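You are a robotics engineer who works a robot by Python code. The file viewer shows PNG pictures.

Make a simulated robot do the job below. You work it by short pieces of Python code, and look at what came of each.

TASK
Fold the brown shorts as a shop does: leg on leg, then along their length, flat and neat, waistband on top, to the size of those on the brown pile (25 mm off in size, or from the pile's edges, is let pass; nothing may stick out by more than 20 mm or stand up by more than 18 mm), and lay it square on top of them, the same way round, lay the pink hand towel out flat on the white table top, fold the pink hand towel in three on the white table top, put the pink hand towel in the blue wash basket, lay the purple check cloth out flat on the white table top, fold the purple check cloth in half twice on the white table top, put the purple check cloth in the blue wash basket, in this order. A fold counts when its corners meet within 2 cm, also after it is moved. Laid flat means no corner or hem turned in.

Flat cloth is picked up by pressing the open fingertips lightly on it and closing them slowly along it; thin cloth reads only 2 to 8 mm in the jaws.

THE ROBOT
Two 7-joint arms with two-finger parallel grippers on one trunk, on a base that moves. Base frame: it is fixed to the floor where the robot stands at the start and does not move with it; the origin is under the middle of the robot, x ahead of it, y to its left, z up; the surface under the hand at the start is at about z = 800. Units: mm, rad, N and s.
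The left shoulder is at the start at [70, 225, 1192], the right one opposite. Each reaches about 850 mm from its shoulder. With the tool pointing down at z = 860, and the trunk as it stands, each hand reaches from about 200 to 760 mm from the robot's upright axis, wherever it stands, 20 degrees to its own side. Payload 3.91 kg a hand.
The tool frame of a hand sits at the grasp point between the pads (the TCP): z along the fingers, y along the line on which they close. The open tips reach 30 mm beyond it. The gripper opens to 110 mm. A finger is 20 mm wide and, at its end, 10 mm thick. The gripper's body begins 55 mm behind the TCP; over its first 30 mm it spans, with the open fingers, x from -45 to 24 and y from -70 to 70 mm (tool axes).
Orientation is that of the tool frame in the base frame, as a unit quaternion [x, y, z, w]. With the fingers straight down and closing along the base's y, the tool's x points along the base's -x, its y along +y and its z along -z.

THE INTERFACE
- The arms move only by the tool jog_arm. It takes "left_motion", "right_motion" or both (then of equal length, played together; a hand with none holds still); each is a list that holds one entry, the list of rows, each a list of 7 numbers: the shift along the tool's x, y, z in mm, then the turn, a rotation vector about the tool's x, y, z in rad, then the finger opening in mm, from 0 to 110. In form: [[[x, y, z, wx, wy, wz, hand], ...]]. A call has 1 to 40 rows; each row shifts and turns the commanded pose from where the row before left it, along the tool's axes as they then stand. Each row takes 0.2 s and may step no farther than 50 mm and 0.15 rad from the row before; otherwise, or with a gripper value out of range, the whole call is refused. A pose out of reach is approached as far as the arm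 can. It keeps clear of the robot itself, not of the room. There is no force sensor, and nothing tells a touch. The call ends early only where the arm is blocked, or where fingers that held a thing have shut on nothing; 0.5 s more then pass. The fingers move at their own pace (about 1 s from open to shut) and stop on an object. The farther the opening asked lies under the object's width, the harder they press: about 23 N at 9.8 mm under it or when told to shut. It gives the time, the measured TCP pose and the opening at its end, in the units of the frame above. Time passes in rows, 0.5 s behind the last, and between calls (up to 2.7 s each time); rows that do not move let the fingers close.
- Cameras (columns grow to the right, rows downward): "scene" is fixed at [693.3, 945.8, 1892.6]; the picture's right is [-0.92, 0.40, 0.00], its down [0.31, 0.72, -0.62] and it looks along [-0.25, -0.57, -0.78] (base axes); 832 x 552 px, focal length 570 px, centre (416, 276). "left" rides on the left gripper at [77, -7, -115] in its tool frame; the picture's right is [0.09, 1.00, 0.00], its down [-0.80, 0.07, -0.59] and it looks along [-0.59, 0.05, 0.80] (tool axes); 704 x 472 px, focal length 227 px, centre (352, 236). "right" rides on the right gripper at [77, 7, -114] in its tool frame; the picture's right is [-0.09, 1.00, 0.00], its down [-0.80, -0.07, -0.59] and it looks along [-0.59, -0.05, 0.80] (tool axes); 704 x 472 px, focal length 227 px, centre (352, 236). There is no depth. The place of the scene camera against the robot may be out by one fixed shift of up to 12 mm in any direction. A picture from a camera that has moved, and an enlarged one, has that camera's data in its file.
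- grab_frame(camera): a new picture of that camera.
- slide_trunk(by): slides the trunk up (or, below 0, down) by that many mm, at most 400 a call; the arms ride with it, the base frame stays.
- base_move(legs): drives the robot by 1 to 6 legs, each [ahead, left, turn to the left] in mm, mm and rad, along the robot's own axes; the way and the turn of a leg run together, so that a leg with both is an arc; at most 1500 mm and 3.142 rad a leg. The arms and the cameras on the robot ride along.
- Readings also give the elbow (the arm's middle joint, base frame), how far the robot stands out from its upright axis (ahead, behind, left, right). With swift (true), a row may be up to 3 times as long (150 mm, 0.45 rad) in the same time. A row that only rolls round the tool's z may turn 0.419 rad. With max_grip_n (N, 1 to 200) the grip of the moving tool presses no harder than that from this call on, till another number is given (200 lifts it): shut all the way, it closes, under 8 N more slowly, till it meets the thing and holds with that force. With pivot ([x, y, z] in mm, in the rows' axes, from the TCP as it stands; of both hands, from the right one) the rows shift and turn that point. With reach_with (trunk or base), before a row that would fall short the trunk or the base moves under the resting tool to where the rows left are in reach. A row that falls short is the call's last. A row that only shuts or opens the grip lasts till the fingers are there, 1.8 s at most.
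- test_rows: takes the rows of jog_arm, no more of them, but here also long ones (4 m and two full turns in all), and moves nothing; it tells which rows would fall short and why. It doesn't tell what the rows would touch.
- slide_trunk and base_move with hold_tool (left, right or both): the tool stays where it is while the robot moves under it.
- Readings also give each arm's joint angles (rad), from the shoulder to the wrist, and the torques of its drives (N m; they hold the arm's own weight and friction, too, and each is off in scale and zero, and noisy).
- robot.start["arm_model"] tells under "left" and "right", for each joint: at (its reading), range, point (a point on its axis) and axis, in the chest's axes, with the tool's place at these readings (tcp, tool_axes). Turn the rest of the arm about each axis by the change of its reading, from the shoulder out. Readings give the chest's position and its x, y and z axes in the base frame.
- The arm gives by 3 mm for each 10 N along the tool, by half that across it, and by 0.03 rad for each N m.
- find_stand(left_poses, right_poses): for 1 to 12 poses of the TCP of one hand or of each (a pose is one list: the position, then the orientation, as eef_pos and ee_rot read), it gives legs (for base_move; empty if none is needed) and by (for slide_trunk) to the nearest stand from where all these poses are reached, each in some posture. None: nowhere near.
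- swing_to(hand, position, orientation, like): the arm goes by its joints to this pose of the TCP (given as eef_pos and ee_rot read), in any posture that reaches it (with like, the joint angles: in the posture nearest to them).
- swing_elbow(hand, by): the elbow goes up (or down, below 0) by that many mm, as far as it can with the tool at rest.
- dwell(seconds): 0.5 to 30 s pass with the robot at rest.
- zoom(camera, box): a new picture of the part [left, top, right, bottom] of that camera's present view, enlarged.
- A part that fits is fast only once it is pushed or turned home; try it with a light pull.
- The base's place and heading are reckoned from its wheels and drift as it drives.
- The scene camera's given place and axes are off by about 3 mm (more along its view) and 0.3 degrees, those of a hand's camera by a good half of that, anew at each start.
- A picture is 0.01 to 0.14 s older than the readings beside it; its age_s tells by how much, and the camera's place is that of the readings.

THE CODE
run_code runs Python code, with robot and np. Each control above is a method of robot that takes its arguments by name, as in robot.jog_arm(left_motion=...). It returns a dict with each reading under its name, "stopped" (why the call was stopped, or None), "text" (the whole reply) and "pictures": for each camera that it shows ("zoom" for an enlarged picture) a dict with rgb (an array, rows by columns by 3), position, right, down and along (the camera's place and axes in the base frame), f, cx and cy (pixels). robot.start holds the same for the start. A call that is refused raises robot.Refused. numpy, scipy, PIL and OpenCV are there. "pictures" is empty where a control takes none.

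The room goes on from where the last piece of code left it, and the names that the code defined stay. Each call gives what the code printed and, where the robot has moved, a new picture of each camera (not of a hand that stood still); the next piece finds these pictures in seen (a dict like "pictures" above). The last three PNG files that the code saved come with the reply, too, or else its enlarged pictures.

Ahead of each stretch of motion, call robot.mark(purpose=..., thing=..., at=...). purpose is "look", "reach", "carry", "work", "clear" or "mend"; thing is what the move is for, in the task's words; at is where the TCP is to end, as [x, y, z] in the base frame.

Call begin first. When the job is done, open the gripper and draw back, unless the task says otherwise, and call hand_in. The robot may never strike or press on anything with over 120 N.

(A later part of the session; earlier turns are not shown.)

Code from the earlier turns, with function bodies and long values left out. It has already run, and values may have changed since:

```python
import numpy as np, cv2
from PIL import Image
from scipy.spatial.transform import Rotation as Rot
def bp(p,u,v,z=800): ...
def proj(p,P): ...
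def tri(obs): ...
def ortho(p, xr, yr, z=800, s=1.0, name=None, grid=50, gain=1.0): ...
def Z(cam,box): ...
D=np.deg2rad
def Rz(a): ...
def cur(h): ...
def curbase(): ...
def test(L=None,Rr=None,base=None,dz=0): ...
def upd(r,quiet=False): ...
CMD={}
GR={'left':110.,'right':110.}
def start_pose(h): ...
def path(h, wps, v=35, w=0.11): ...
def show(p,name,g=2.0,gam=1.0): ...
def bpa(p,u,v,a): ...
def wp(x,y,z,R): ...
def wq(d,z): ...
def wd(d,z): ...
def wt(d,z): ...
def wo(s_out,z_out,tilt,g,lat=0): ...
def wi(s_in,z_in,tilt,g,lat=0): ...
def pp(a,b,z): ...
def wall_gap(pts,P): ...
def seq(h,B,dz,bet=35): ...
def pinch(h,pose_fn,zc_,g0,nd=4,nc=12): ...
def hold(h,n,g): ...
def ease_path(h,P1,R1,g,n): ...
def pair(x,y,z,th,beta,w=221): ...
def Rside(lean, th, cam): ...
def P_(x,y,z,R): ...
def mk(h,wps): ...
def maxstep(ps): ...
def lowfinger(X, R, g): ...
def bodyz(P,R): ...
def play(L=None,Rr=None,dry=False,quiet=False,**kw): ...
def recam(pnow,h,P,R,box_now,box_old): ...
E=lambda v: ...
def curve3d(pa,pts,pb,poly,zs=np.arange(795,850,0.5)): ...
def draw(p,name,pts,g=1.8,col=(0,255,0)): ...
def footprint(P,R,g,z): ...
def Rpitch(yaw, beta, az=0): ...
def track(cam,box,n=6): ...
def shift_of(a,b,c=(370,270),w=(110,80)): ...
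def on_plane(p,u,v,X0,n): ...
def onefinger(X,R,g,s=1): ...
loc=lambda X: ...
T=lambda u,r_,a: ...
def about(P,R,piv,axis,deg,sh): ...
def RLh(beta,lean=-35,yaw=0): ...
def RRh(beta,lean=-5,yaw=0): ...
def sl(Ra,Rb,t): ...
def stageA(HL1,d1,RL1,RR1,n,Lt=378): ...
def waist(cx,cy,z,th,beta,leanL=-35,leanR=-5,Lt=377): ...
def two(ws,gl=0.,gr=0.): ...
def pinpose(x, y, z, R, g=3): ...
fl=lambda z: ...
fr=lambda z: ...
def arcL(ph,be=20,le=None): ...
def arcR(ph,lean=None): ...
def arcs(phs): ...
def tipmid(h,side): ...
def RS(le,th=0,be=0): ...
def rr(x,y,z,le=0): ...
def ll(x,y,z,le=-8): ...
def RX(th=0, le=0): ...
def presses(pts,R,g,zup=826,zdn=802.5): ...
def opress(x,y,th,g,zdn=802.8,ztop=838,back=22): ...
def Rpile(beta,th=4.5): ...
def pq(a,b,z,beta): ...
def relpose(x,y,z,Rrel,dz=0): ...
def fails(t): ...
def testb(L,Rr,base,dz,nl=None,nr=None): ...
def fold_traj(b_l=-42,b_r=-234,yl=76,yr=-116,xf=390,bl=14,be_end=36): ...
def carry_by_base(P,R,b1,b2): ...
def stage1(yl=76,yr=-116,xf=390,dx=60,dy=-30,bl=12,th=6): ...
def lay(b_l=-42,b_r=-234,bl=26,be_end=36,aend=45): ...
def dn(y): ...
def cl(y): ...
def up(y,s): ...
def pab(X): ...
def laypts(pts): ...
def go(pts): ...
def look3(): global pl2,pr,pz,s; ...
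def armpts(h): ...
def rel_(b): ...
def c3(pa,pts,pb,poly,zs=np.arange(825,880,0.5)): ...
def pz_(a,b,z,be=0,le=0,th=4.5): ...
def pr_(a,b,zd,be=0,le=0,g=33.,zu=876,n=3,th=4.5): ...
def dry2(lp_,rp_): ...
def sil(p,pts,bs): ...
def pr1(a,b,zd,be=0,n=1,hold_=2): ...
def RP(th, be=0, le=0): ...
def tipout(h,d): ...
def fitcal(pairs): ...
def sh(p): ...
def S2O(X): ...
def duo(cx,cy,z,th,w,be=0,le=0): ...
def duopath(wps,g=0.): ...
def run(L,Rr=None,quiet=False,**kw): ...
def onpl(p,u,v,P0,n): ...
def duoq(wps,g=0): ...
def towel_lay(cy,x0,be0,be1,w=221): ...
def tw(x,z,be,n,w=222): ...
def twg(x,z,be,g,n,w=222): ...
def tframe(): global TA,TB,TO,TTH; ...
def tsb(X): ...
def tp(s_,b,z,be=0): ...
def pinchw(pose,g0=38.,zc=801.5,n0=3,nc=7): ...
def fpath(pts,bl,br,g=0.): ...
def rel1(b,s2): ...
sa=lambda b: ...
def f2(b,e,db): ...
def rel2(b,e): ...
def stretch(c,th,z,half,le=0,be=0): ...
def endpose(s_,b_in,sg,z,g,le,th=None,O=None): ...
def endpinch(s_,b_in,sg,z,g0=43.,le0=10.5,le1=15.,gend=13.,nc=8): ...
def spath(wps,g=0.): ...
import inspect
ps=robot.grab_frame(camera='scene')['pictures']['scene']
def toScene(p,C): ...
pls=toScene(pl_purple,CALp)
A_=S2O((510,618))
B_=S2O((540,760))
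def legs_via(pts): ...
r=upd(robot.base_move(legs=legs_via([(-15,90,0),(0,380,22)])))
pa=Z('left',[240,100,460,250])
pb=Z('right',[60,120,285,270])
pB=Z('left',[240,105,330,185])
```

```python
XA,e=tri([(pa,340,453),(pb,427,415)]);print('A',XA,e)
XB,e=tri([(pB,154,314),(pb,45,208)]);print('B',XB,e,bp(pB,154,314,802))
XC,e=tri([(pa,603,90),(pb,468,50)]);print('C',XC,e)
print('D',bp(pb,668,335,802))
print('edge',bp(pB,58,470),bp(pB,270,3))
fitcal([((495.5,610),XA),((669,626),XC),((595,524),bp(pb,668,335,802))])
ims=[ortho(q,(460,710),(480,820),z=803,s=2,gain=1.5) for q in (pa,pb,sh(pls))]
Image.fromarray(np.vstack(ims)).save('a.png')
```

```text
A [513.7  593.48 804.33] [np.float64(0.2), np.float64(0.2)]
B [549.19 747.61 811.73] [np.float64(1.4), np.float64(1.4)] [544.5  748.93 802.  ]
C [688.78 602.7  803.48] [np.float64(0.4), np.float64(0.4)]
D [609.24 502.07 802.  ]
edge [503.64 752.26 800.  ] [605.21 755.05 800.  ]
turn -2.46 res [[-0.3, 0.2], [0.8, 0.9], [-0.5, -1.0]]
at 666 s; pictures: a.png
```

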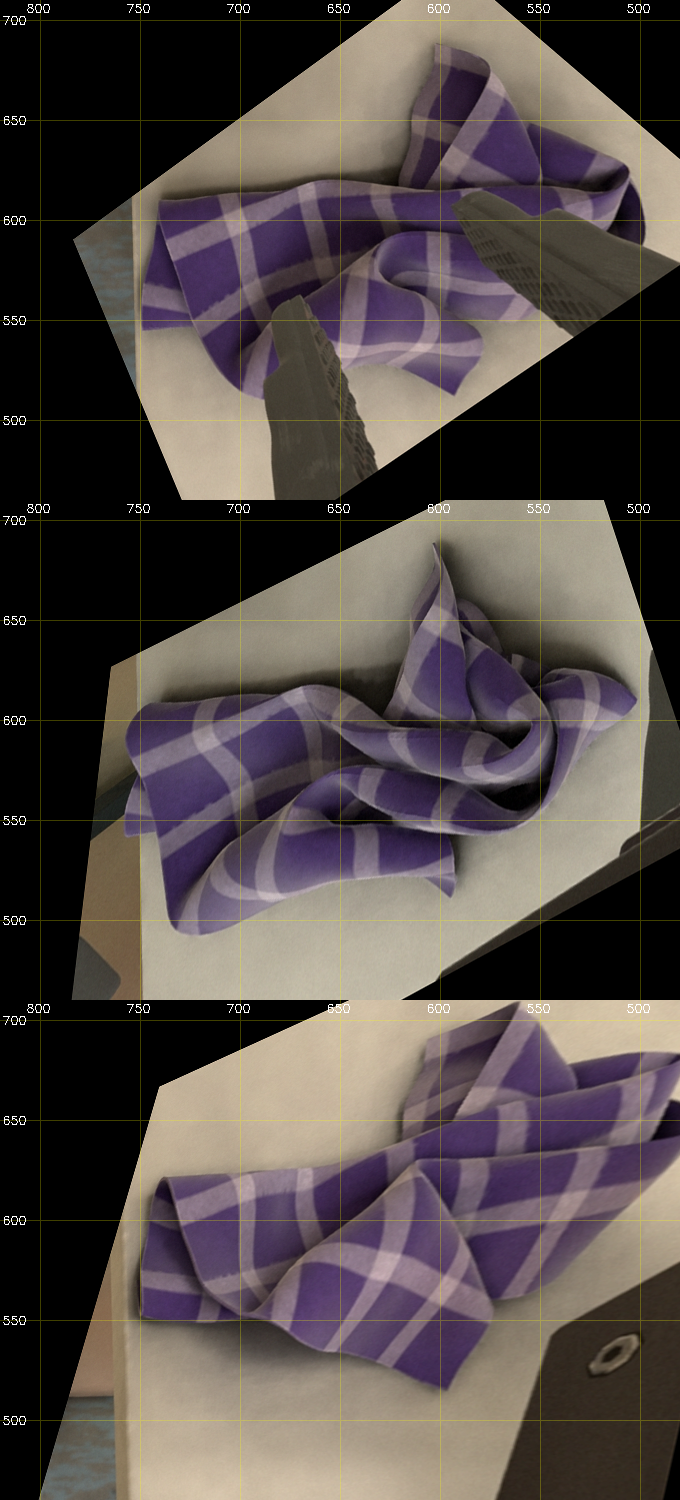

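```python
def hv(th): return np.array([np.cos(D(th)),np.sin(D(th))])
thA=-25;cA=XA[:2]+14*hv(thA+90)+5*hv(thA)
L=ease_path('left',*P_(540,790,900,RP(88)),38,24)
Rr=ease_path('right',*P_(cA[0],cA[1],865,RX(thA)),36,24)
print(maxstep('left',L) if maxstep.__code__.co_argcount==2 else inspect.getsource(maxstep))
print(maxstep('right',Rr));print(play(L,Rr,dry=True))
```

```text
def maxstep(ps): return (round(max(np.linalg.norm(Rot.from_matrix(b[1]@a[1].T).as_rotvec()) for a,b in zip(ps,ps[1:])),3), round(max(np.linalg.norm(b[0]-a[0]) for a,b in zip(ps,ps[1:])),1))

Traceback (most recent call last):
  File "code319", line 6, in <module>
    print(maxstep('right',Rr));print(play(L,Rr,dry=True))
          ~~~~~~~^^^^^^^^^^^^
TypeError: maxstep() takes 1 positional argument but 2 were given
at 666 s; pictures: none, as the robot has not moved
```

```python
def smooth(h,P1,R1,g,n):
    # trapezoid speed profile
    P0,R0_=start_pose(h);g0=GR[h];w=np.minimum(np.minimum(np.arange(1,n+1),np.arange(n,0,-1)),3.);s=np.cumsum(w)/w.sum()
    rv=Rot.from_matrix(R1@R0_.T).as_rotvec()
    return [(P0+(P1-P0)*t,Rot.from_rotvec(rv*t).as_matrix()@R0_,g0+(g-g0)*t) for t in s]
L=smooth('left',*P_(540,790,900,RP(88)),38,21)
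Rr=smooth('right',*P_(cA[0],cA[1],865,RX(thA)),36,21)
print(maxstep(L),maxstep(Rr))
robot.mark(purpose='reach',thing='purple check cloth',at=[float(cA[0]),float(cA[1]),895])
r=run(L,Rr)
```

```text
(np.float64(0.135), np.float64(8.0)) (np.float64(0.134), np.float64(14.5))
t 671.8 stopped: None base [  1.3 370.6  21.4] chest z 1239.2
  left tip [540.7 789.7 900.2] g 40.0 elb [251.0, 739.0, 1248.0] q [1.632, 0.152, -2.087, 0.607, -1.311, 0.442, 1.663]
  right tip [524.7 603.7 864.8] g 37.1 elb [400.0, 347.0, 1227.0] q [1.552, -0.134, -1.911, 0.778, -1.316, 0.218, 1.749]
    left err [ 0.7 -0.4  0.2] [ 0.1 -0.   0.1]
    right err [ 0.6 -0.3 -0.2] [-0.3 -0.   0.3]
at 672 s; pictures: scene, right, left
```

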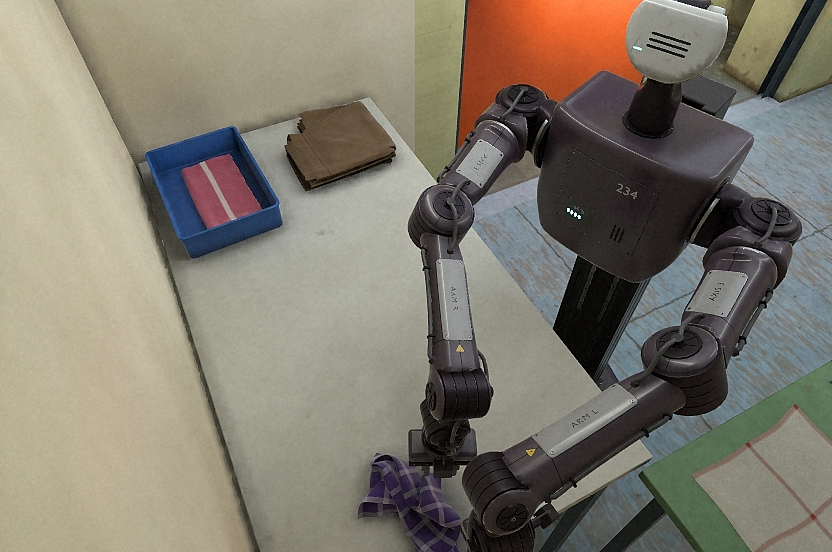

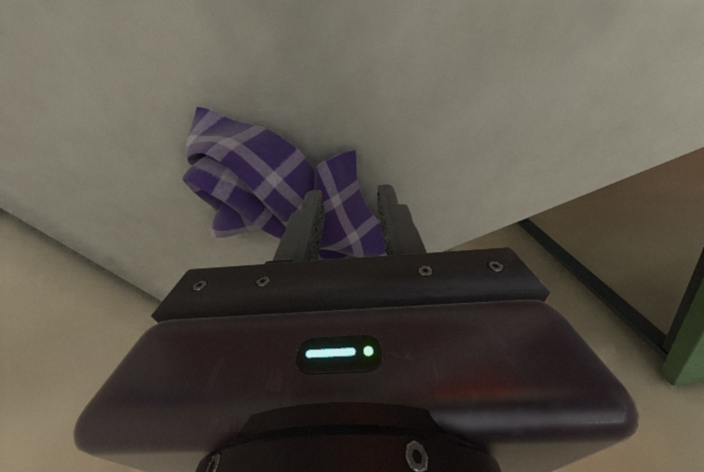

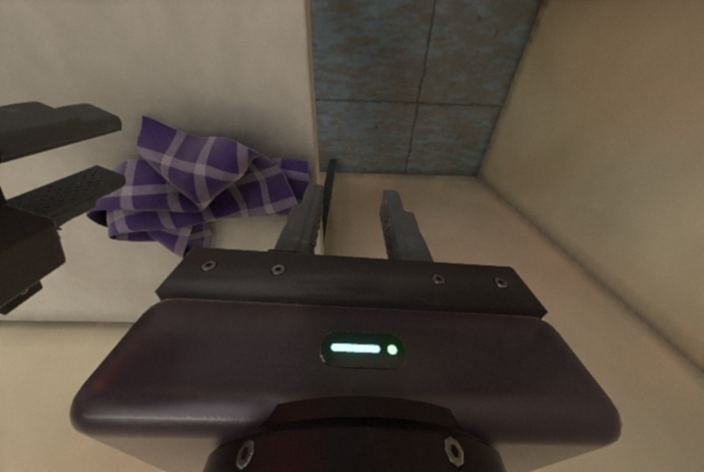

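```python
qa=Z('right',[285,135,405,225]);qb=Z('left',[110,100,330,250]);show(qb,'b.png',1.8)
show(qa,'a.png',2.0)
ims=[ortho(q,(470,620),(540,780),z=803,s=3,gain=1.8) for q in (seen['right'],qb)]
Image.fromarray(np.vstack(ims)).save('c.png')
```

```text
at 672 s; pictures: b.png, a.png, c.png
```

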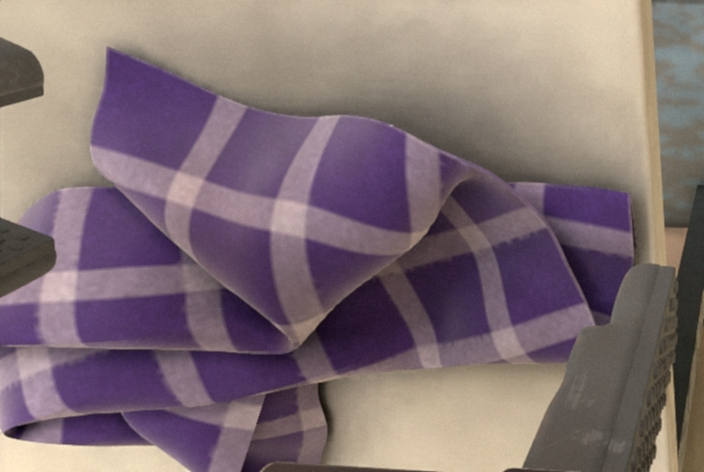

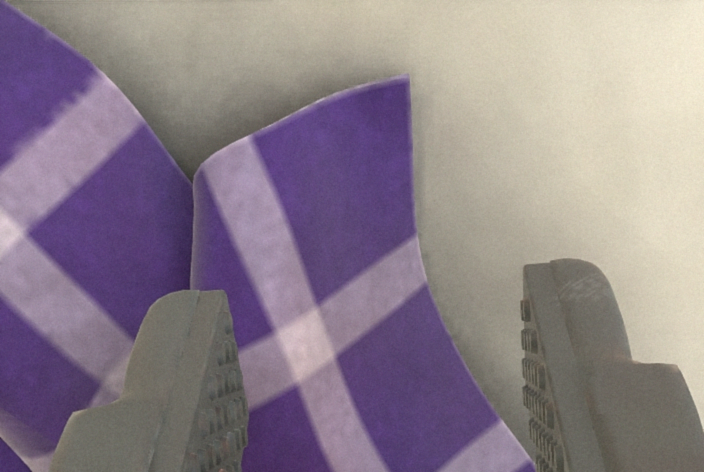

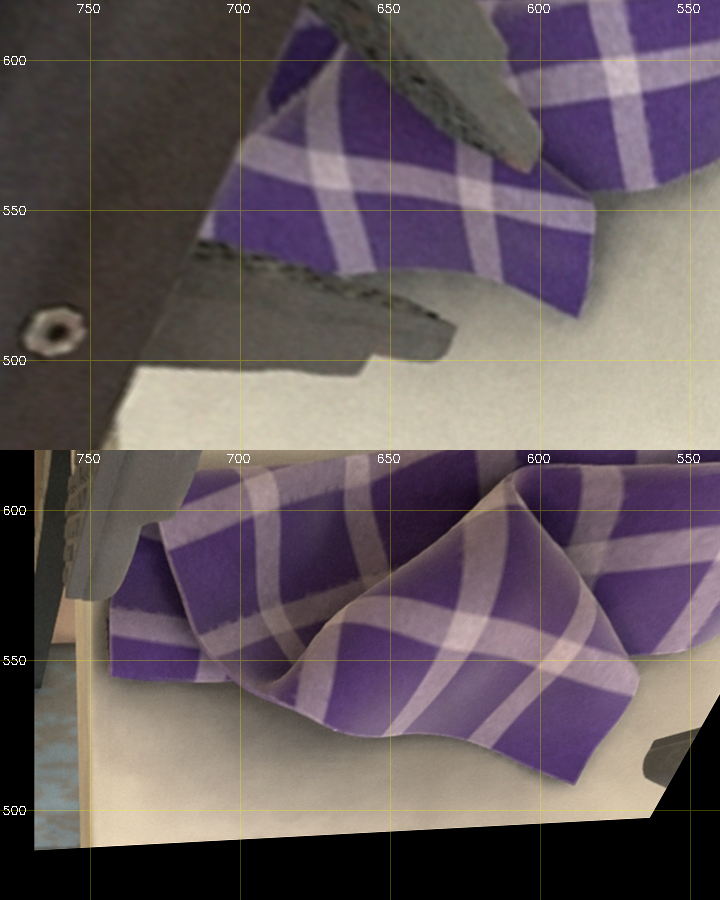

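```python
for nm,o in {'A':[(qa,409,73),(qb,107,47)],'A3':[(qa,409,73),(qb,107,47),(pa,340,453),(pb,427,415)],'s1':[(qa,421,258),(qb,232,101)],'x':[(qa,303,343),(qb,183,188)],'e2':[(qa,228,150),(qb,93,157)],'B':[(qb,631,192),(pB,154,314)]}.items():
    X,e=tri(o);print(nm,X.round(1),np.round(e,1))
```

```text
A [511.  587.6 801.7] [2.2 2.2]
A3 [511.7 590.8 802.6] [3.5 3.7 1.9 3.5]
s1 [525.3 618.3 800.2] [2.4 2.4]
x [545.  611.4 826.7] [2.6 2.6]
e2 [540.2 579.9 816.8] [2.6 2.6]
B [544.6 746.4 805.2] [2.1 2.1]
at 672 s; pictures: none, as the robot has not moved
```

```python
def RG(th,be=0,le=0,cam=1):
    R=RP(th,be,le);return R if cam>0 else R@np.diag([-1.,-1,1])
print(np.abs(RG(-25,0,0,-1)-RX(-25)).max())
cA=np.array([521.5,601.3])
poseA=lambda z:P_(cA[0],cA[1],z,RG(thA,3,0,-1))
Rr=path('right',pinchw(poseA,g0=37.,zc=800.3,n0=3,nc=7))
robot.mark(purpose='reach',thing='purple check cloth',at=[521,601,830])
r=run(None,Rr)
qa=Z('right',[270,110,430,250]);show(qa,'a.png',1.8)
qb=Z('left',[110,100,330,250]);show(qb,'b.png',1.8)
```

```text
3.3306690738754696e-16
t 696.1 stopped: None base [  1.3 370.6  21.4] chest z 1239.3
  left tip [540.5 789.6 900.5] g 40.0 elb [251.0, 739.0, 1248.0] q [1.632, 0.15, -2.089, 0.606, -1.312, 0.443, 1.662]
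  right tip [522.3 601.1 801. ] g 2.5 elb [388.0, 359.0, 1194.0] q [1.445, -0.188, -2.014, 0.709, -1.203, 0.169, 1.777]
    right err [ 0.7 -0.2  0.2] [-0.  -0.1  0.3]
at 696 s; pictures: scene, right, a.png, b.png
```

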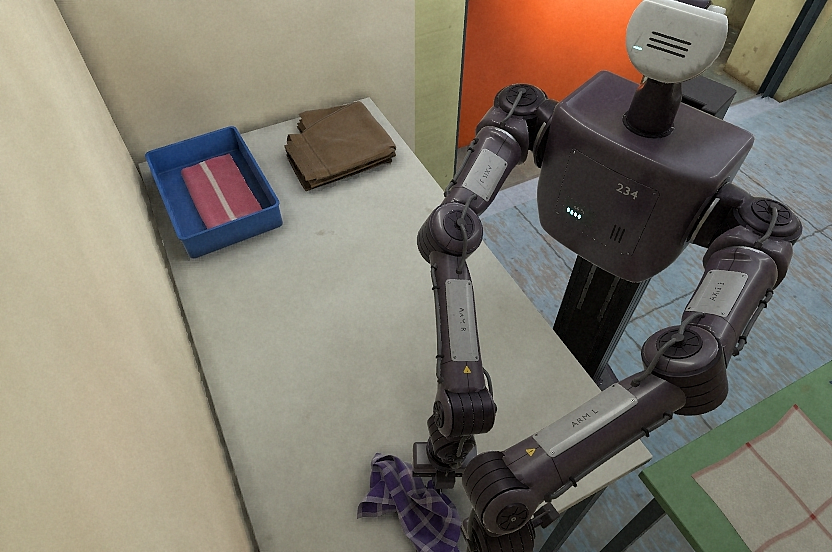

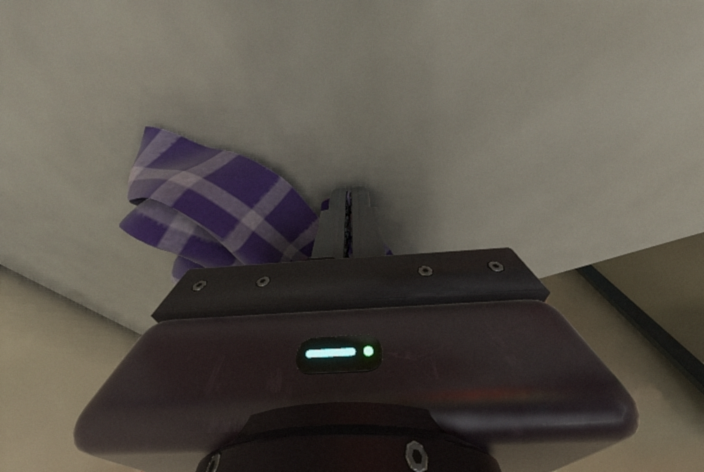

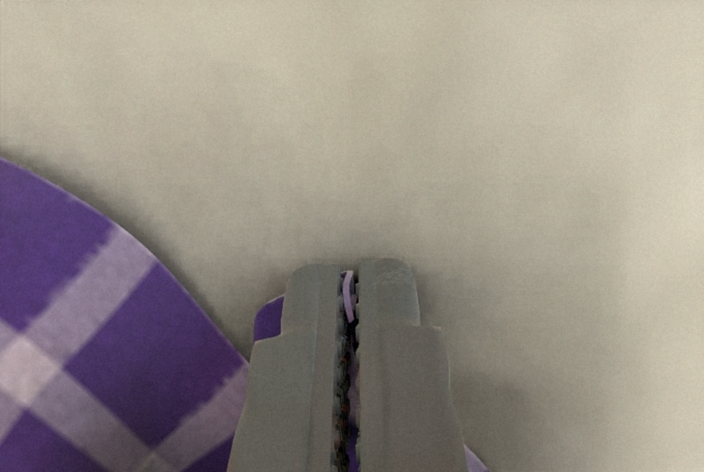

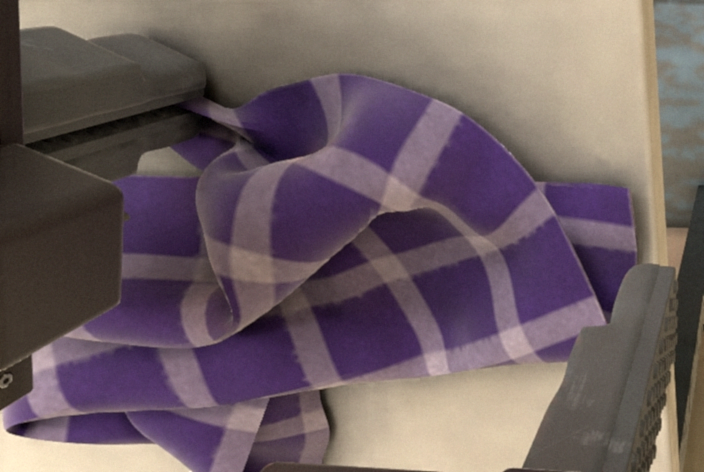

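```python
qa=Z('right',[310,170,390,250]);show(qa,'a.png',2.2)
qb=Z('left',[140,110,230,180]);show(qb,'b.png',2.2)
uv=proj(sh(ps),np.array([[522,601,805.]]))[0];print(uv)
qc=Z('scene',[int(uv[0]-50),int(uv[1]-30),int(uv[0]+40),int(uv[1]+35)]);show(qc,'c.png',2.2)
```

```text
[439.16 478.77]
at 696 s; pictures: a.png, b.png, c.png
```

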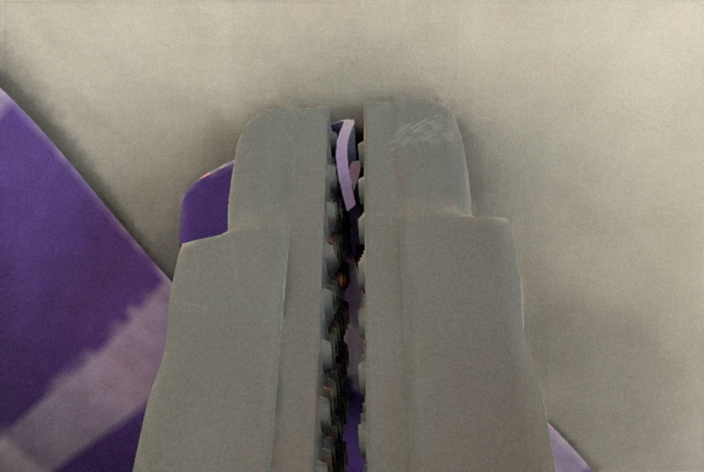

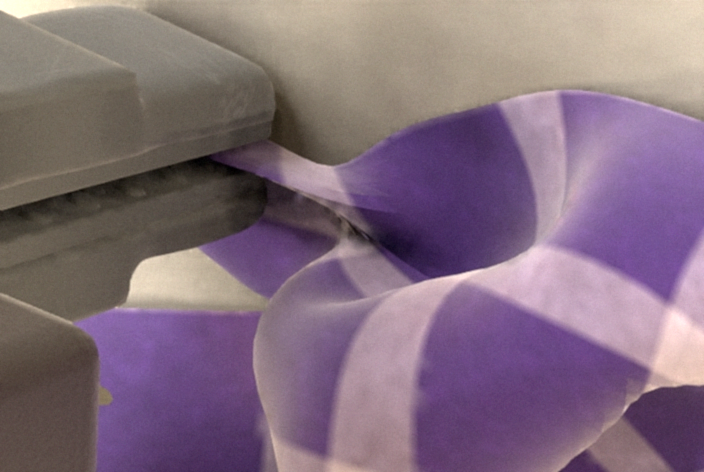

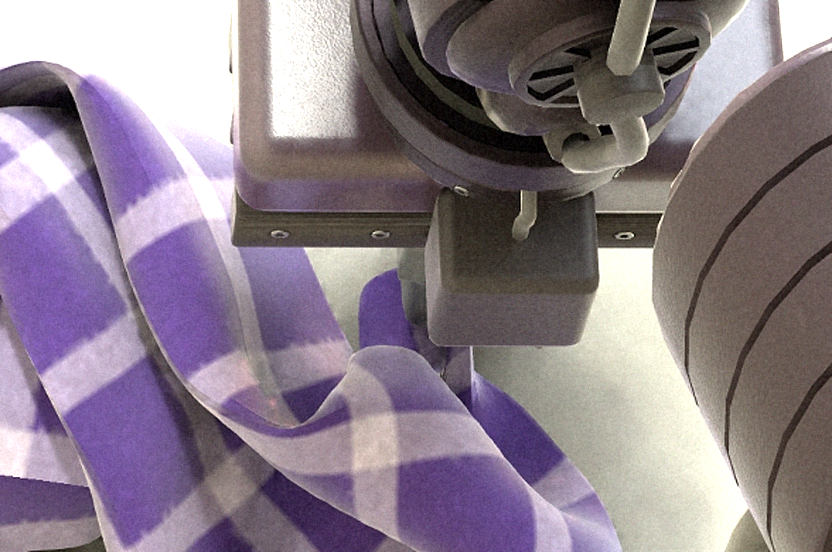

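```python
Rr=path('right',[(*P_(526,596,835,RG(-22,3,0,-1)),0.,2),(*P_(560,570,895,RG(-10,0,8,-1)),0.,4)])
robot.mark(purpose='work',thing='purple check cloth',at=[560,570,925])
r=run(None,Rr)
qb=Z('left',[130,100,350,250]);show(qb,'b.png',1.8)
```

```text
t 698.3 stopped: None base [  1.3 370.6  21.4] chest z 1239.3
  left tip [540.9 789.  900.6] g 40.0 elb [251.0, 739.0, 1248.0] q [1.632, 0.15, -2.087, 0.607, -1.312, 0.442, 1.662]
  right tip [559.9 569.4 894.3] g 2.5 elb [436.0, 267.0, 1252.0] q [1.634, 0.161, -1.883, 1.107, -1.176, 0.194, 1.534]
    right err [-0.1 -0.7 -0.7] [ 0.2 -0.1  0.1]
at 699 s; pictures: scene, right, b.png
```

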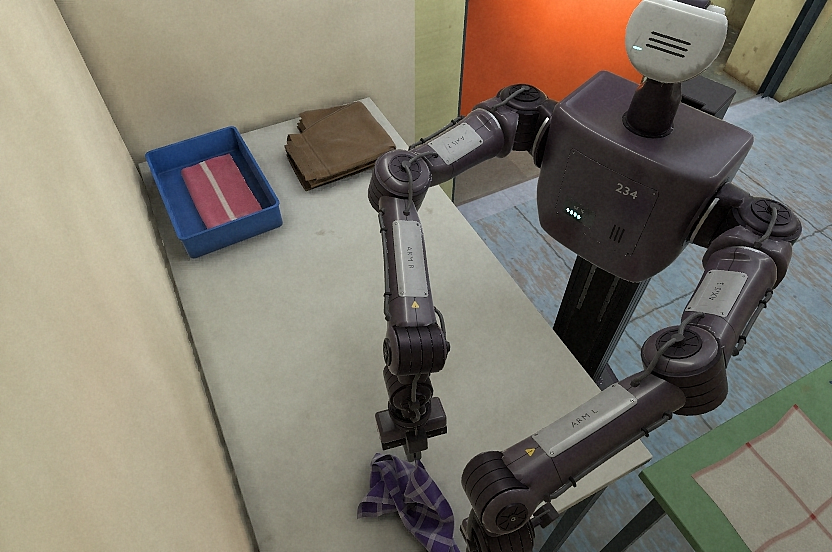

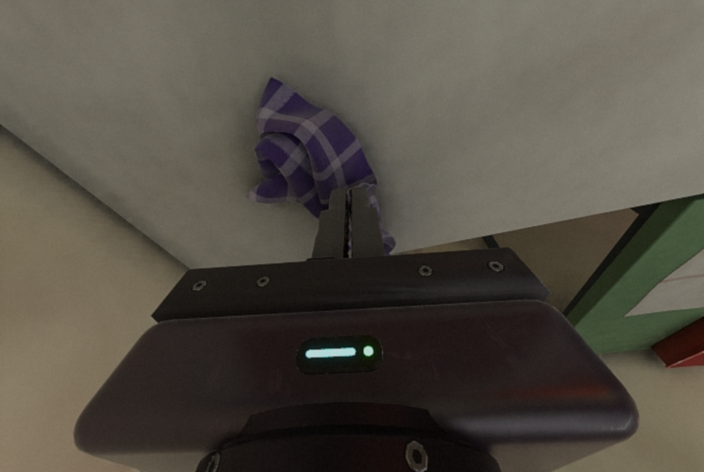

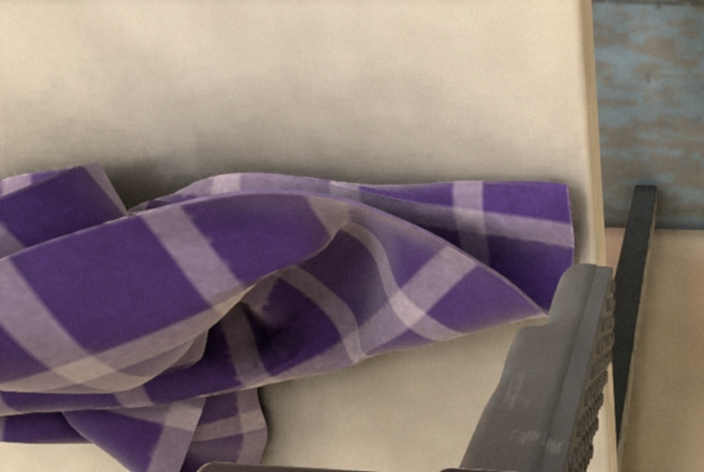

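```python
im=ortho(qb,(500,640),(620,790),z=805,s=4,gain=1.8,name='a.png')
print(bp(qb,568,182,805),bp(qb,574,255,805),bp(qb,468,182,803),bp(qb,584,40,800),bp(qb,600,260,800),bp(qb,548,318,812))
```

```text
[540.49 744.2  805.  ] [566.25 744.76 805.  ] [542.88 710.21 803.  ] [498.66 750.85 800.  ] [569.85 753.29 800.  ] [588.13 735.08 812.  ]
at 699 s; pictures: a.png
```

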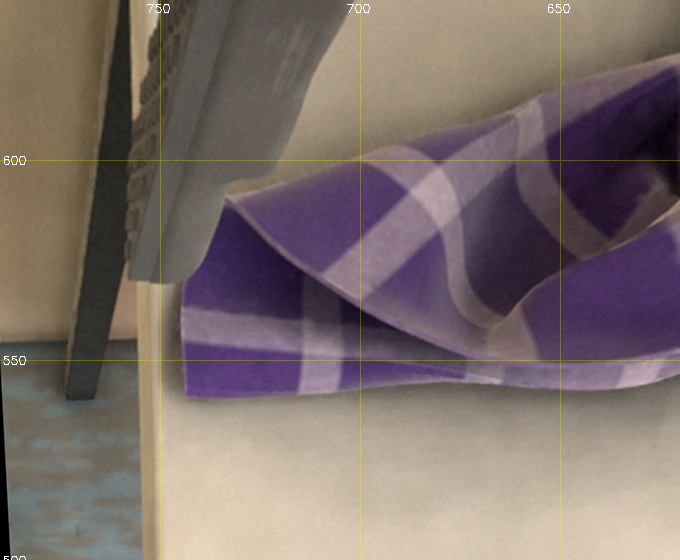

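```python
poseB=lambda z:P_(551.,736.5,z,RG(90,0,0,1))
L=path('left',[(*poseB(840),37.,4)]+pinchw(poseB,g0=37.,zc=800.5,n0=2,nc=7))
robot.mark(purpose='reach',thing='purple check cloth',at=[551,736,830])
r=run(L,None)
qb=Z('left',[250,140,430,260]);show(qb,'b.png',2)
```

```text
t 708.9 stopped: None base [  1.3 370.6  21.4] chest z 1239.3
  left tip [554.6 734.  803. ] g 9.0 elb [270.0, 664.0, 1173.0] q [1.389, -0.11, -2.257, 0.262, -1.159, 0.569, 1.758]
  right tip [560.7 569.5 894.3] g 2.5 elb [436.0, 268.0, 1252.0] q [1.634, 0.157, -1.885, 1.098, -1.176, 0.197, 1.531]
    left err [ 3.5 -2.4  2. ] [-0.1 -0.1  0. ]
at 709 s; pictures: scene, left, b.png
```

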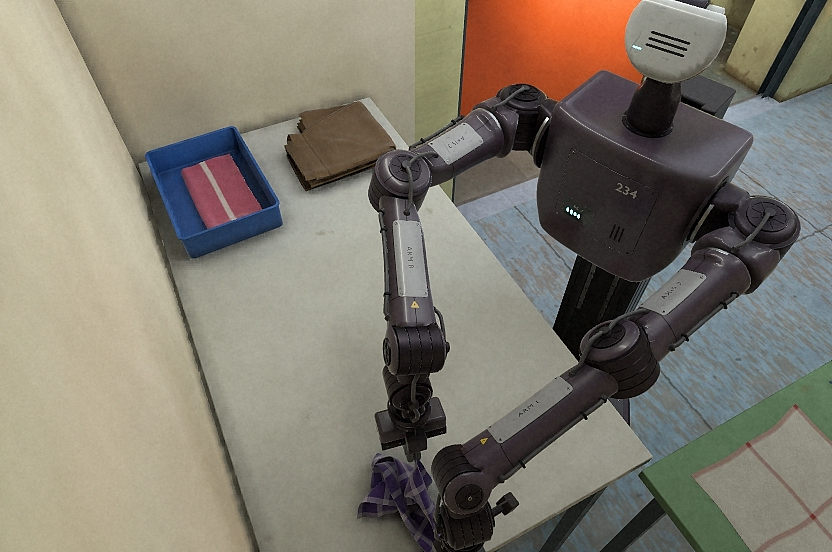

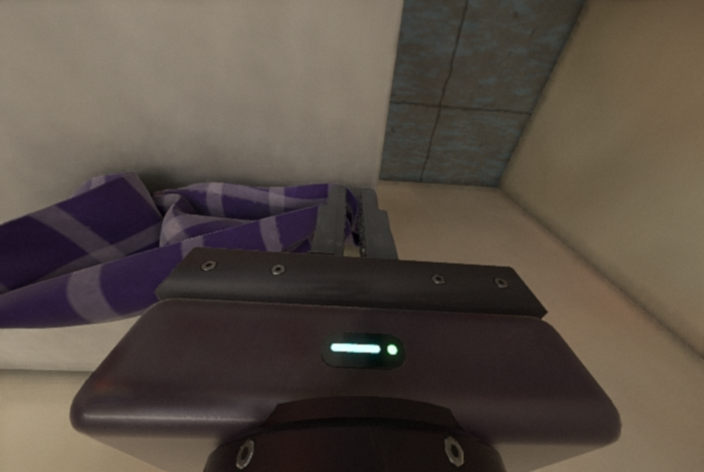

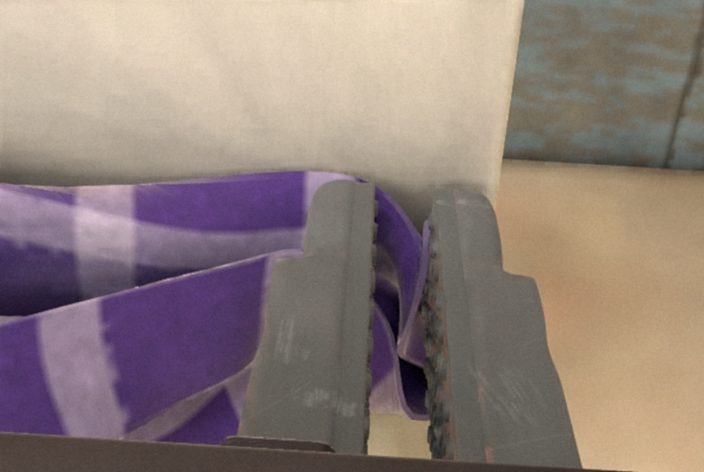

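```python
g=robot.grab_frame(camera='left');print(g['text'][:900])
qb=Z('left',[305,165,395,255]);show(qb,'b.png',2)
```

```text
taken
at 709 s; pictures: b.png
```

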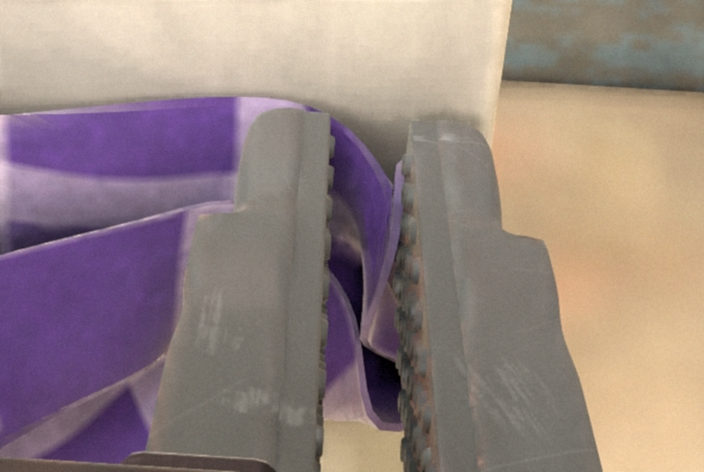

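```python
pr=robot.grab_frame(camera='right')['pictures']['right'];print(proj(pr,np.array([[554,734,805.]])))
qa=Z('right',[330,190,450,270]);show(qa,'a.png',2.5)
qc=Z('scene',[380,470,503,552]);show(qc,'c.png',2.2)
qb=Z('left',[325,200,375,255]);show(qb,'b.png',3)
print(r['text'])
```

```text
[[384.83 252.52]]
clock: 708.9
left_eef_pos: [554.5, 734.1, 833.0]
left_ee_rot: [0.0, 1.0, -0.001, 0.001]
left_gripper_width: 9.0
left_joint angles: [1.389, -0.11, -2.257, 0.262, -1.159, 0.569, 1.758]
left_joint torques: [17.9, -0.2, 0.7, -3.26, -0.1, -0.19, -0.03]
left_elbow: [270.0, 664.0, 1173.0]
right_eef_pos: [560.0, 565.3, 924.0]
right_ee_rot: [-0.642, 0.763, 0.046, 0.055]
right_gripper_width: 2.5
right_joint angles: [1.634, 0.157, -1.885, 1.098, -1.176, 0.197, 1.531]
right_joint torques: [27.9, 0.88, 9.54, -1.73, 0.02, -0.07, -0.03]
right_elbow: [436.0, 268.0, 1252.0]
left joints allow a turn about the tool's z of: [5.061, -1.222]
trunk travel left (down, up): [-734.0, 206.0]
robot x, y, heading: [1.3, 370.6, 0.373]
stands out: [700.0, 260.0, 290.0, 330.0]
chest position: [5.9, 371.0, 1239.3]
chest axes: [[0.9307, 0.3657, -0.0052], [-0.3657, 0.9307, 0.0001], [0.0048, 0.0018, 1.0]]
at 709 s; pictures: a.png, c.png, b.png
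```

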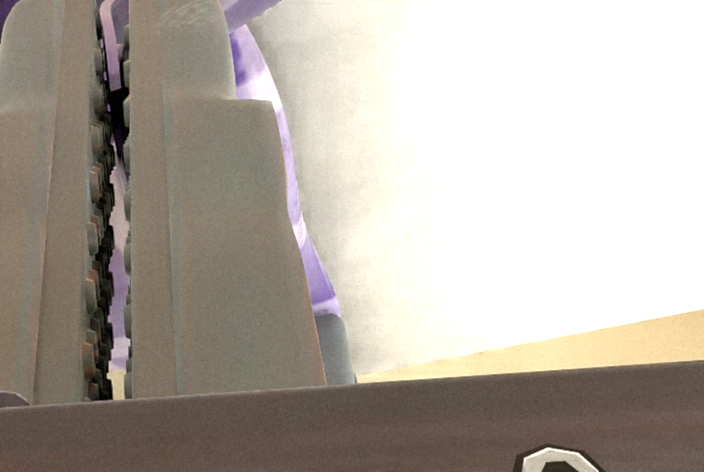

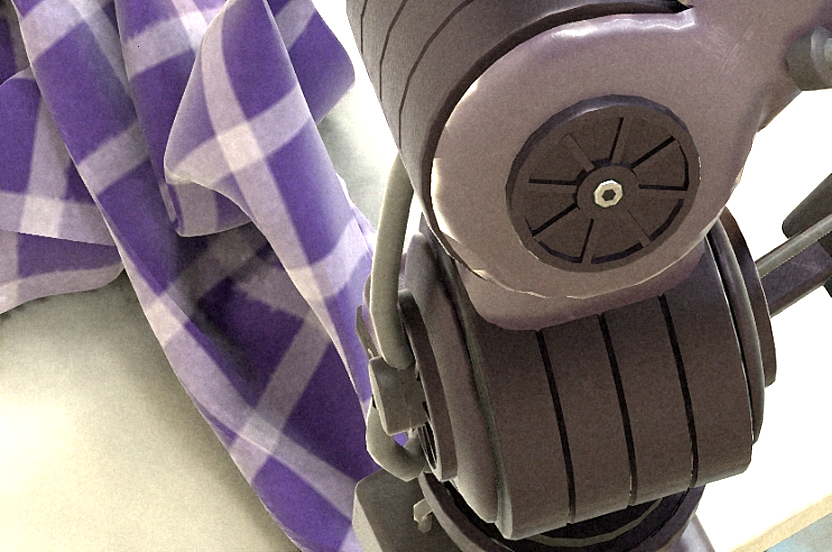

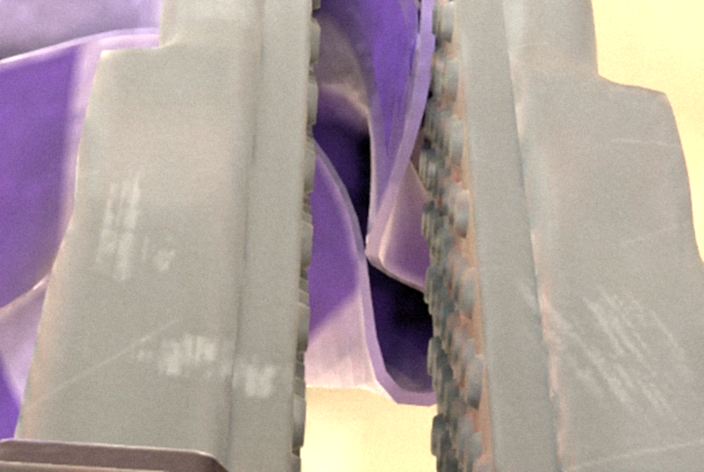

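```python
L=path('left',[(*P_(552,735,808,RG(90)),0.,2),(*P_(548,732,845,RG(70)),0.,3)])
robot.mark(purpose='work',thing='purple check cloth',at=[548,732,875])
r=run(L,None)
qb=Z('left',[250,140,430,260]);show(qb,'b.png',2)
```

```text
t 710.6 stopped: None base [  1.3 370.6  21.4] chest z 1236.7
  left tip [549.  730.7 845.6] g 2.9 elb [262.0, 715.0, 1221.0] q [1.553, 0.063, -2.114, 0.632, -1.206, 0.414, 1.497]
  right tip [560.8 569.6 894.3] g 2.5 elb [435.0, 269.0, 1256.0] q [1.656, 0.154, -1.916, 1.112, -1.157, 0.223, 1.552]
    left err [ 1.  -1.4  0.6] [ 0.1 -0.  -0.1]
at 711 s; pictures: scene, left, b.png
```

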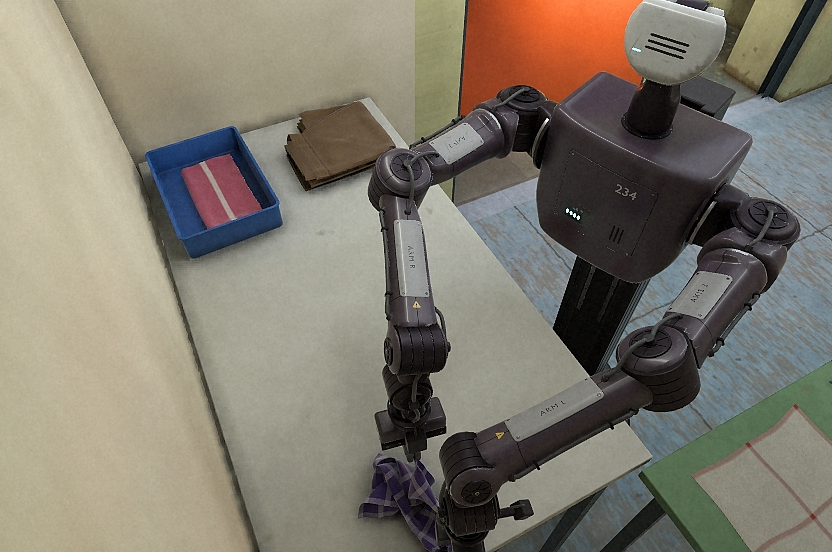

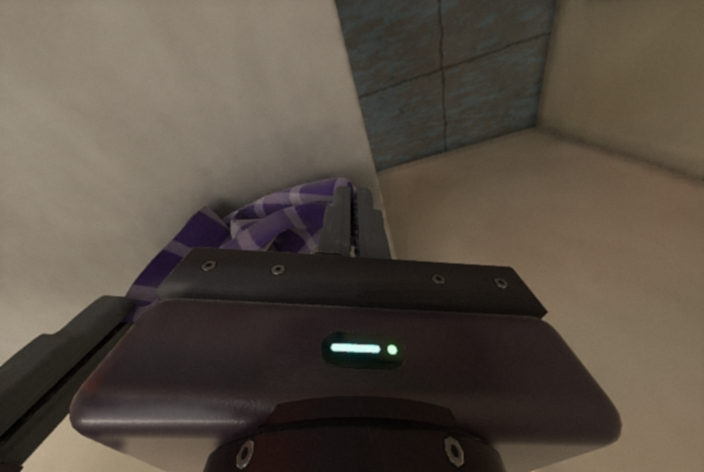

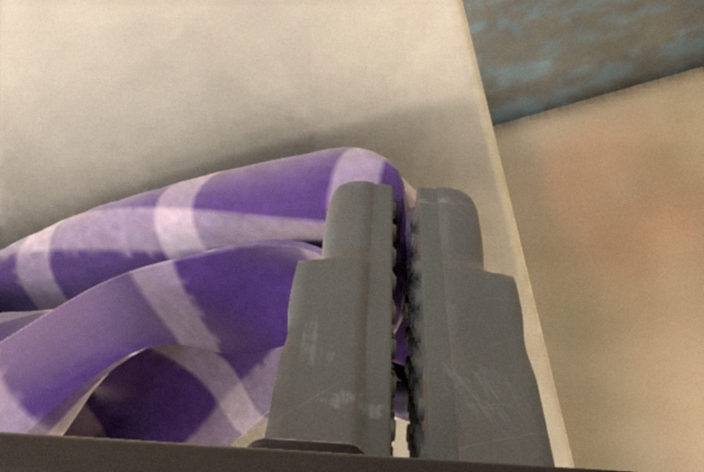

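```python
def pair(O,th,s,z,w,be=0,le=0,b=0):
    u=hv(th);n=hv(th+90);c=np.asarray(O)+s*u+b*n
    return P_(*(c+n*w/2),z,RG(th,be,-le,1)),P_(*(c-n*w/2),z,RG(th,be,le,-1))
def pq(wps,g=0):
    Lq=[];Rq=[]
    for w in wps:
        a,b=pair(*w);Lq.append((*a,g));Rq.append((*b,g))
    return Lq,Rq
def ppath(wps):
    # (O,th,s,z,w,be,le,g,n)
    Lw=[];Rw=[]
    for w in wps:
        a,b=pair(*w[:7]);Lw.append((*a,w[7],w[8]));Rw.append((*b,w[7],w[8]))
    return path('left',Lw),path('right',Rw)
def trial(O,th):
    O=np.array(O,float);out={}
    pre=[((520,640),30,0,1000,220),(O,th,185,1110,260)]
    lay=[(O,th,150,1060,270,10),(O,th,0,920,275,25),(O,th,-120,808,275,25),(O,th,-135,801,275,3)]
    f1=[(O,th,0,900,275,0),(O,th,120,810,275,-25)]
    O2=O+75*hv(th);t2=th-90
    f2=[(O2,t2,60,900,200,0,4),(O2,t2,138,801,125,-3,4),(O2,t2,0,900,125,0,4),(O2,t2,-120,812,125,25,4),(O2,t2,-138,801,125,3,4)]
    return fails(test(*pq(pre+lay+f1+f2)))
for O,th in [((460,470),66),((490,490),60),((470,490),50),((450,500),40),((450,500),30)]:
    print(O,th,trial(O,th))
```

```text
(460, 470) 66 {'left': ('5, 6, 10, 11', "meet the robot's body", '80.0'), 'right': ('2, 3, 8, 9', 'joint 3 at its end (1 is at the shoulder)', '74.0')}
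(490, 490) 60 {'left': ('5, 9, 10, 11', "meet the robot's body", '21.0'), 'right': ('2, 3, 8, 9', 'joint 3 at its end (1 is at the shoulder)', '105.0')}
(470, 490) 50 {'left': ('9, 10, 11', 'joint 3 at its end (1 is at the shoulder)', '135.0'), 'right': ('2, 3, 8, 9, 12', 'joint 3 at its end (1 is at the shoulder)', '86.0')}
(450, 500) 40 {'left': ('9, 10, 11', 'joint 3 at its end (1 is at the shoulder)', '188.0'), 'right': ('2, 8, 9, 12, 13', 'joint 3 at its end (1 is at the shoulder)', '58.0')}
(450, 500) 30 {'left': ('8, 9, 10, 11', 'joint 3 at its end (1 is at the shoulder)', '21.0'), 'right': ('2, 8, 9, 11, 12, 13', 'joint 3 at its end (1 is at the shoulder)', '42.0')}
at 711 s; pictures: scene
```

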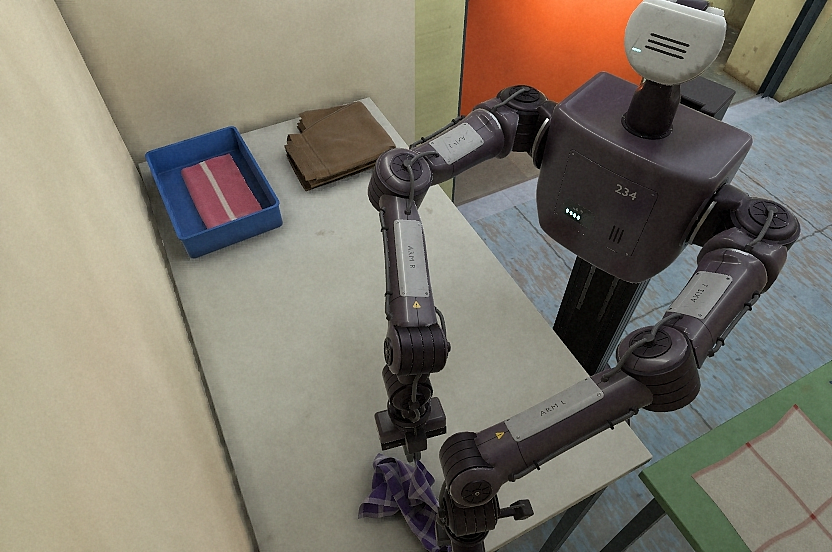

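```python
cb=curbase()
def W(x,y): return np.array(cb[:2])+Rz(cb[2])[:2,:2]@np.array([x,y])
def trial2(Orel,threl,f1dir,f2s,le=4):
    O=W(*Orel);th=cb[2]+threl
    pre=[((520,640),25,0,1000,220,15),(O,th,185,1110,260,35)]
    lay=[(O,th,150,1060,270,35),(O,th,0,920,275,25),(O,th,-120,808,275,25),(O,th,-135,801,275,3)]
    if f1dir>0: f1=[(O,th,0,900,275,0),(O,th,120,810,275,-25)]
    else: f1=[(O,th,135,801,275,-3),(O,th,-120,810,275,25)]
    O2=O+f1dir*75*hv(th);t2=th+90*f2s
    f2=[(O2,t2-30*f2s,0,900,200,0,le),(O2,t2,138,801,125,-3,le),(O2,t2,0,900,125,0,le),(O2,t2,-120,812,125,25,le),(O2,t2,-138,801,125,3,le)]
    return fails(test(*pq(pre+lay+f1+f2)))
for a in [((440,0),0,-1,1),((440,0),0,-1,-1),((440,0),20,-1,-1),((440,0),-20,-1,1),((400,0),20,1,-1),((400,0),-20,1,1)]:
    print(a,trial2(*a))
```

```text
((440, 0), 0, -1, 1) {'left': ('11, 12, 13', 'joint 5, 7 at its end (1 is at the shoulder)', '133.0'), 'right': ('10', "meet the robot's body", '15.0')}
((440, 0), 0, -1, -1) {'left': ('10', "meet the robot's body", '11.0'), 'right': ('11, 12, 13', 'joint 5, 7 at its end (1 is at the shoulder)', '136.0')}
((440, 0), 20, -1, -1) {'left': ('5, 8, 10', "meet the robot's body", '10.0'), 'right': ('12, 13', 'joint 5, 7 at its end (1 is at the shoulder)', '160.0')}
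((440, 0), -20, -1, 1) {'left': ('12, 13', 'joint 5, 7 at its end (1 is at the shoulder)', '157.0'), 'right': ('5, 8, 10', "meet the robot's body", '10.0')}
((400, 0), 20, 1, -1) {'left': ('5, 6, 10', "meet the robot's body", '81.0'), 'right': ('8, 9, 12, 13', 'joint 3 at its end (1 is at the shoulder)', '32.0')}
((400, 0), -20, 1, 1) {'left': ('8, 9, 12, 13', 'joint 3 at its end (1 is at the shoulder)', '31.0'), 'right': ('5, 6, 10, 11', "meet the robot's body", '82.0')}
at 711 s; pictures: scene
```

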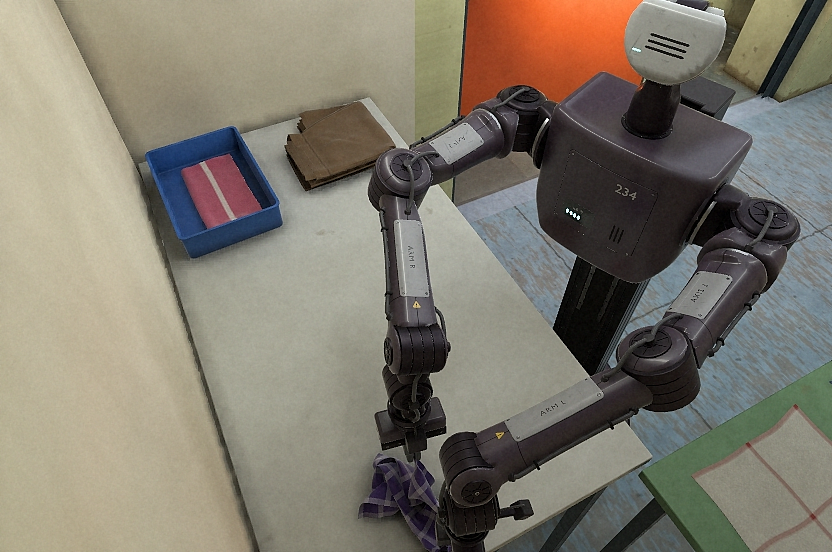

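```python
def trial3(Orel,threl,b2,le=4):
    O=W(*Orel);th=cb[2]+threl
    pre=[((520,640),10,0,1000,220,15),(O,th,175,1100,260,35)]
    lay=[(O,th,150,1060,270,35),(O,th,0,920,275,25),(O,th,-120,808,275,25),(O,th,-135,801,275,3)]
    f1=[(O,th,135,801,275,-3),(O,th,0,900,275,10),(O,th,-120,810,275,25),(O,th,-120,900,275,10)]
    Lq,Rq=pq(pre+lay+f1);t1=fails(test(Lq,Rq))
    O2=O-75*hv(th);t2=th+90
    f2=[(O2,t2,100,900,160,0,le),(O2,t2,138,801,125,-3,le),(O2,t2,0,900,125,0,le),(O2,t2,-120,812,125,25,le),(O2,t2,-138,801,125,3,le)]
    Lq,Rq=pq(f2)
    nl=[(*relpose(450,140,930,RG(0)),40,None)];nr=[(*relpose(450,-140,930,RG(0,0,0,-1)),40,None)]
    return O.round(),th.round(),t1,[(b,testb(Lq,Rq,b,0,nl,nr)) for b in b2]
for a in [((460,-20),-28,[(20,150,46),(20,190,50)]),((460,-40),-22,[(20,150,50),(20,190,55)])]:
    print(a[:2],trial3(*a))
```

```text
((460, -20), -28) (array([437., 520.]), np.float64(-7.0), {'left': ('7', 'joint 3 at its end (1 is at the shoulder)', '25.0')}, [((20, 150, 46), {'right': ('2, 3, 4', 'joint 3 at its end (1 is at the shoulder)', '10.0')}), ((20, 190, 50), {'right': ('3', 'joint 3 at its end (1 is at the shoulder)', '32.0')})])
((460, -40), -22) (array([444., 501.]), np.float64(-1.0), {'left': ('7', 'joint 3 at its end (1 is at the shoulder)', '19.0')}, [((20, 150, 50), {'right': ('3', 'joint 3 at its end (1 is at the shoulder)', '65.0')}), ((20, 190, 55), {'left': ('5, 6', "meet the robot's body", '40.0')})])
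at 711 s; pictures: scene
```

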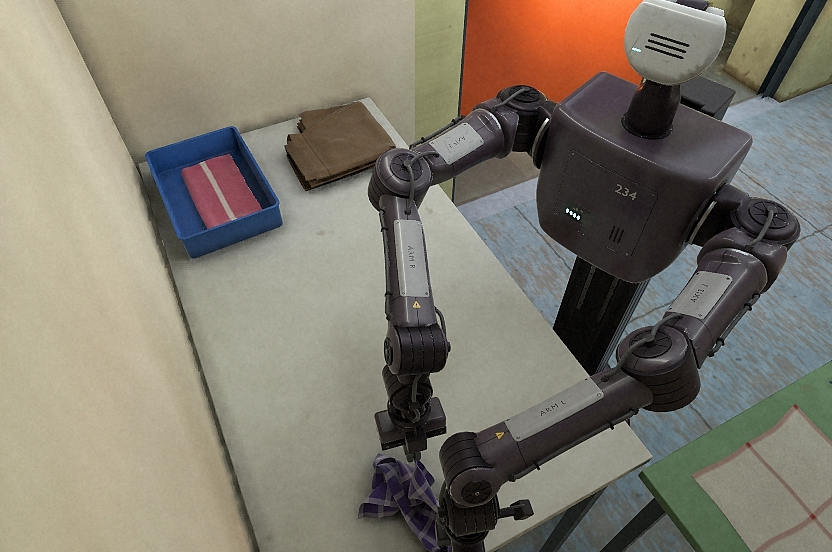

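```python
PO=W(435,-20);PTH=-5.;print(PO)
a3,b3=pair(PO,PTH,165,1115,245,30)
L=path('left',[(*P_(548,720,915,RG(48,0)),0.,3),(*P_(556,690,1020,RG(15,15)),0.,5),(*a3,0.,5)])
Rr=path('right',[(*P_(558,545,935,RG(-8,3,4,-1)),0.,3),(*P_(558,475,1025,RG(-5,15,0,-1)),0.,5),(*b3,0.,5)])
print(maxstep(L),maxstep(Rr))
robot.mark(purpose='work',thing='purple check cloth',at=[575,497,1140])
r=run(L,Rr)
qc=Z('scene',[270,330,480,552]);show(qc,'c.png',1.5)
```

```text
[413.68 510.49]
(np.float64(0.128), np.float64(23.7)) (np.float64(0.052), np.float64(26.6))
t 714.2 stopped: None base [  1.3 370.6  21.4] chest z 1239.2
  left tip [ 587.7  615.7 1115.8] g 2.9 elb [184.0, 767.0, 1392.0] q [2.154, 0.325, -1.991, 1.477, -0.983, 0.213, 0.785]
  right tip [ 566.5  373.4 1115.3] g 2.5 elb [358.0, 113.0, 1441.0] q [2.485, 0.552, -2.206, 1.997, -1.293, 0.127, 1.744]
    left err [-1.1 -2.6  0.7] [ 0.1 -0.2  0.1]
    right err [-0.9 -0.6  0.2] [-0.2 -0.2 -0.1]
at 714 s; pictures: scene, right, left, c.png
```

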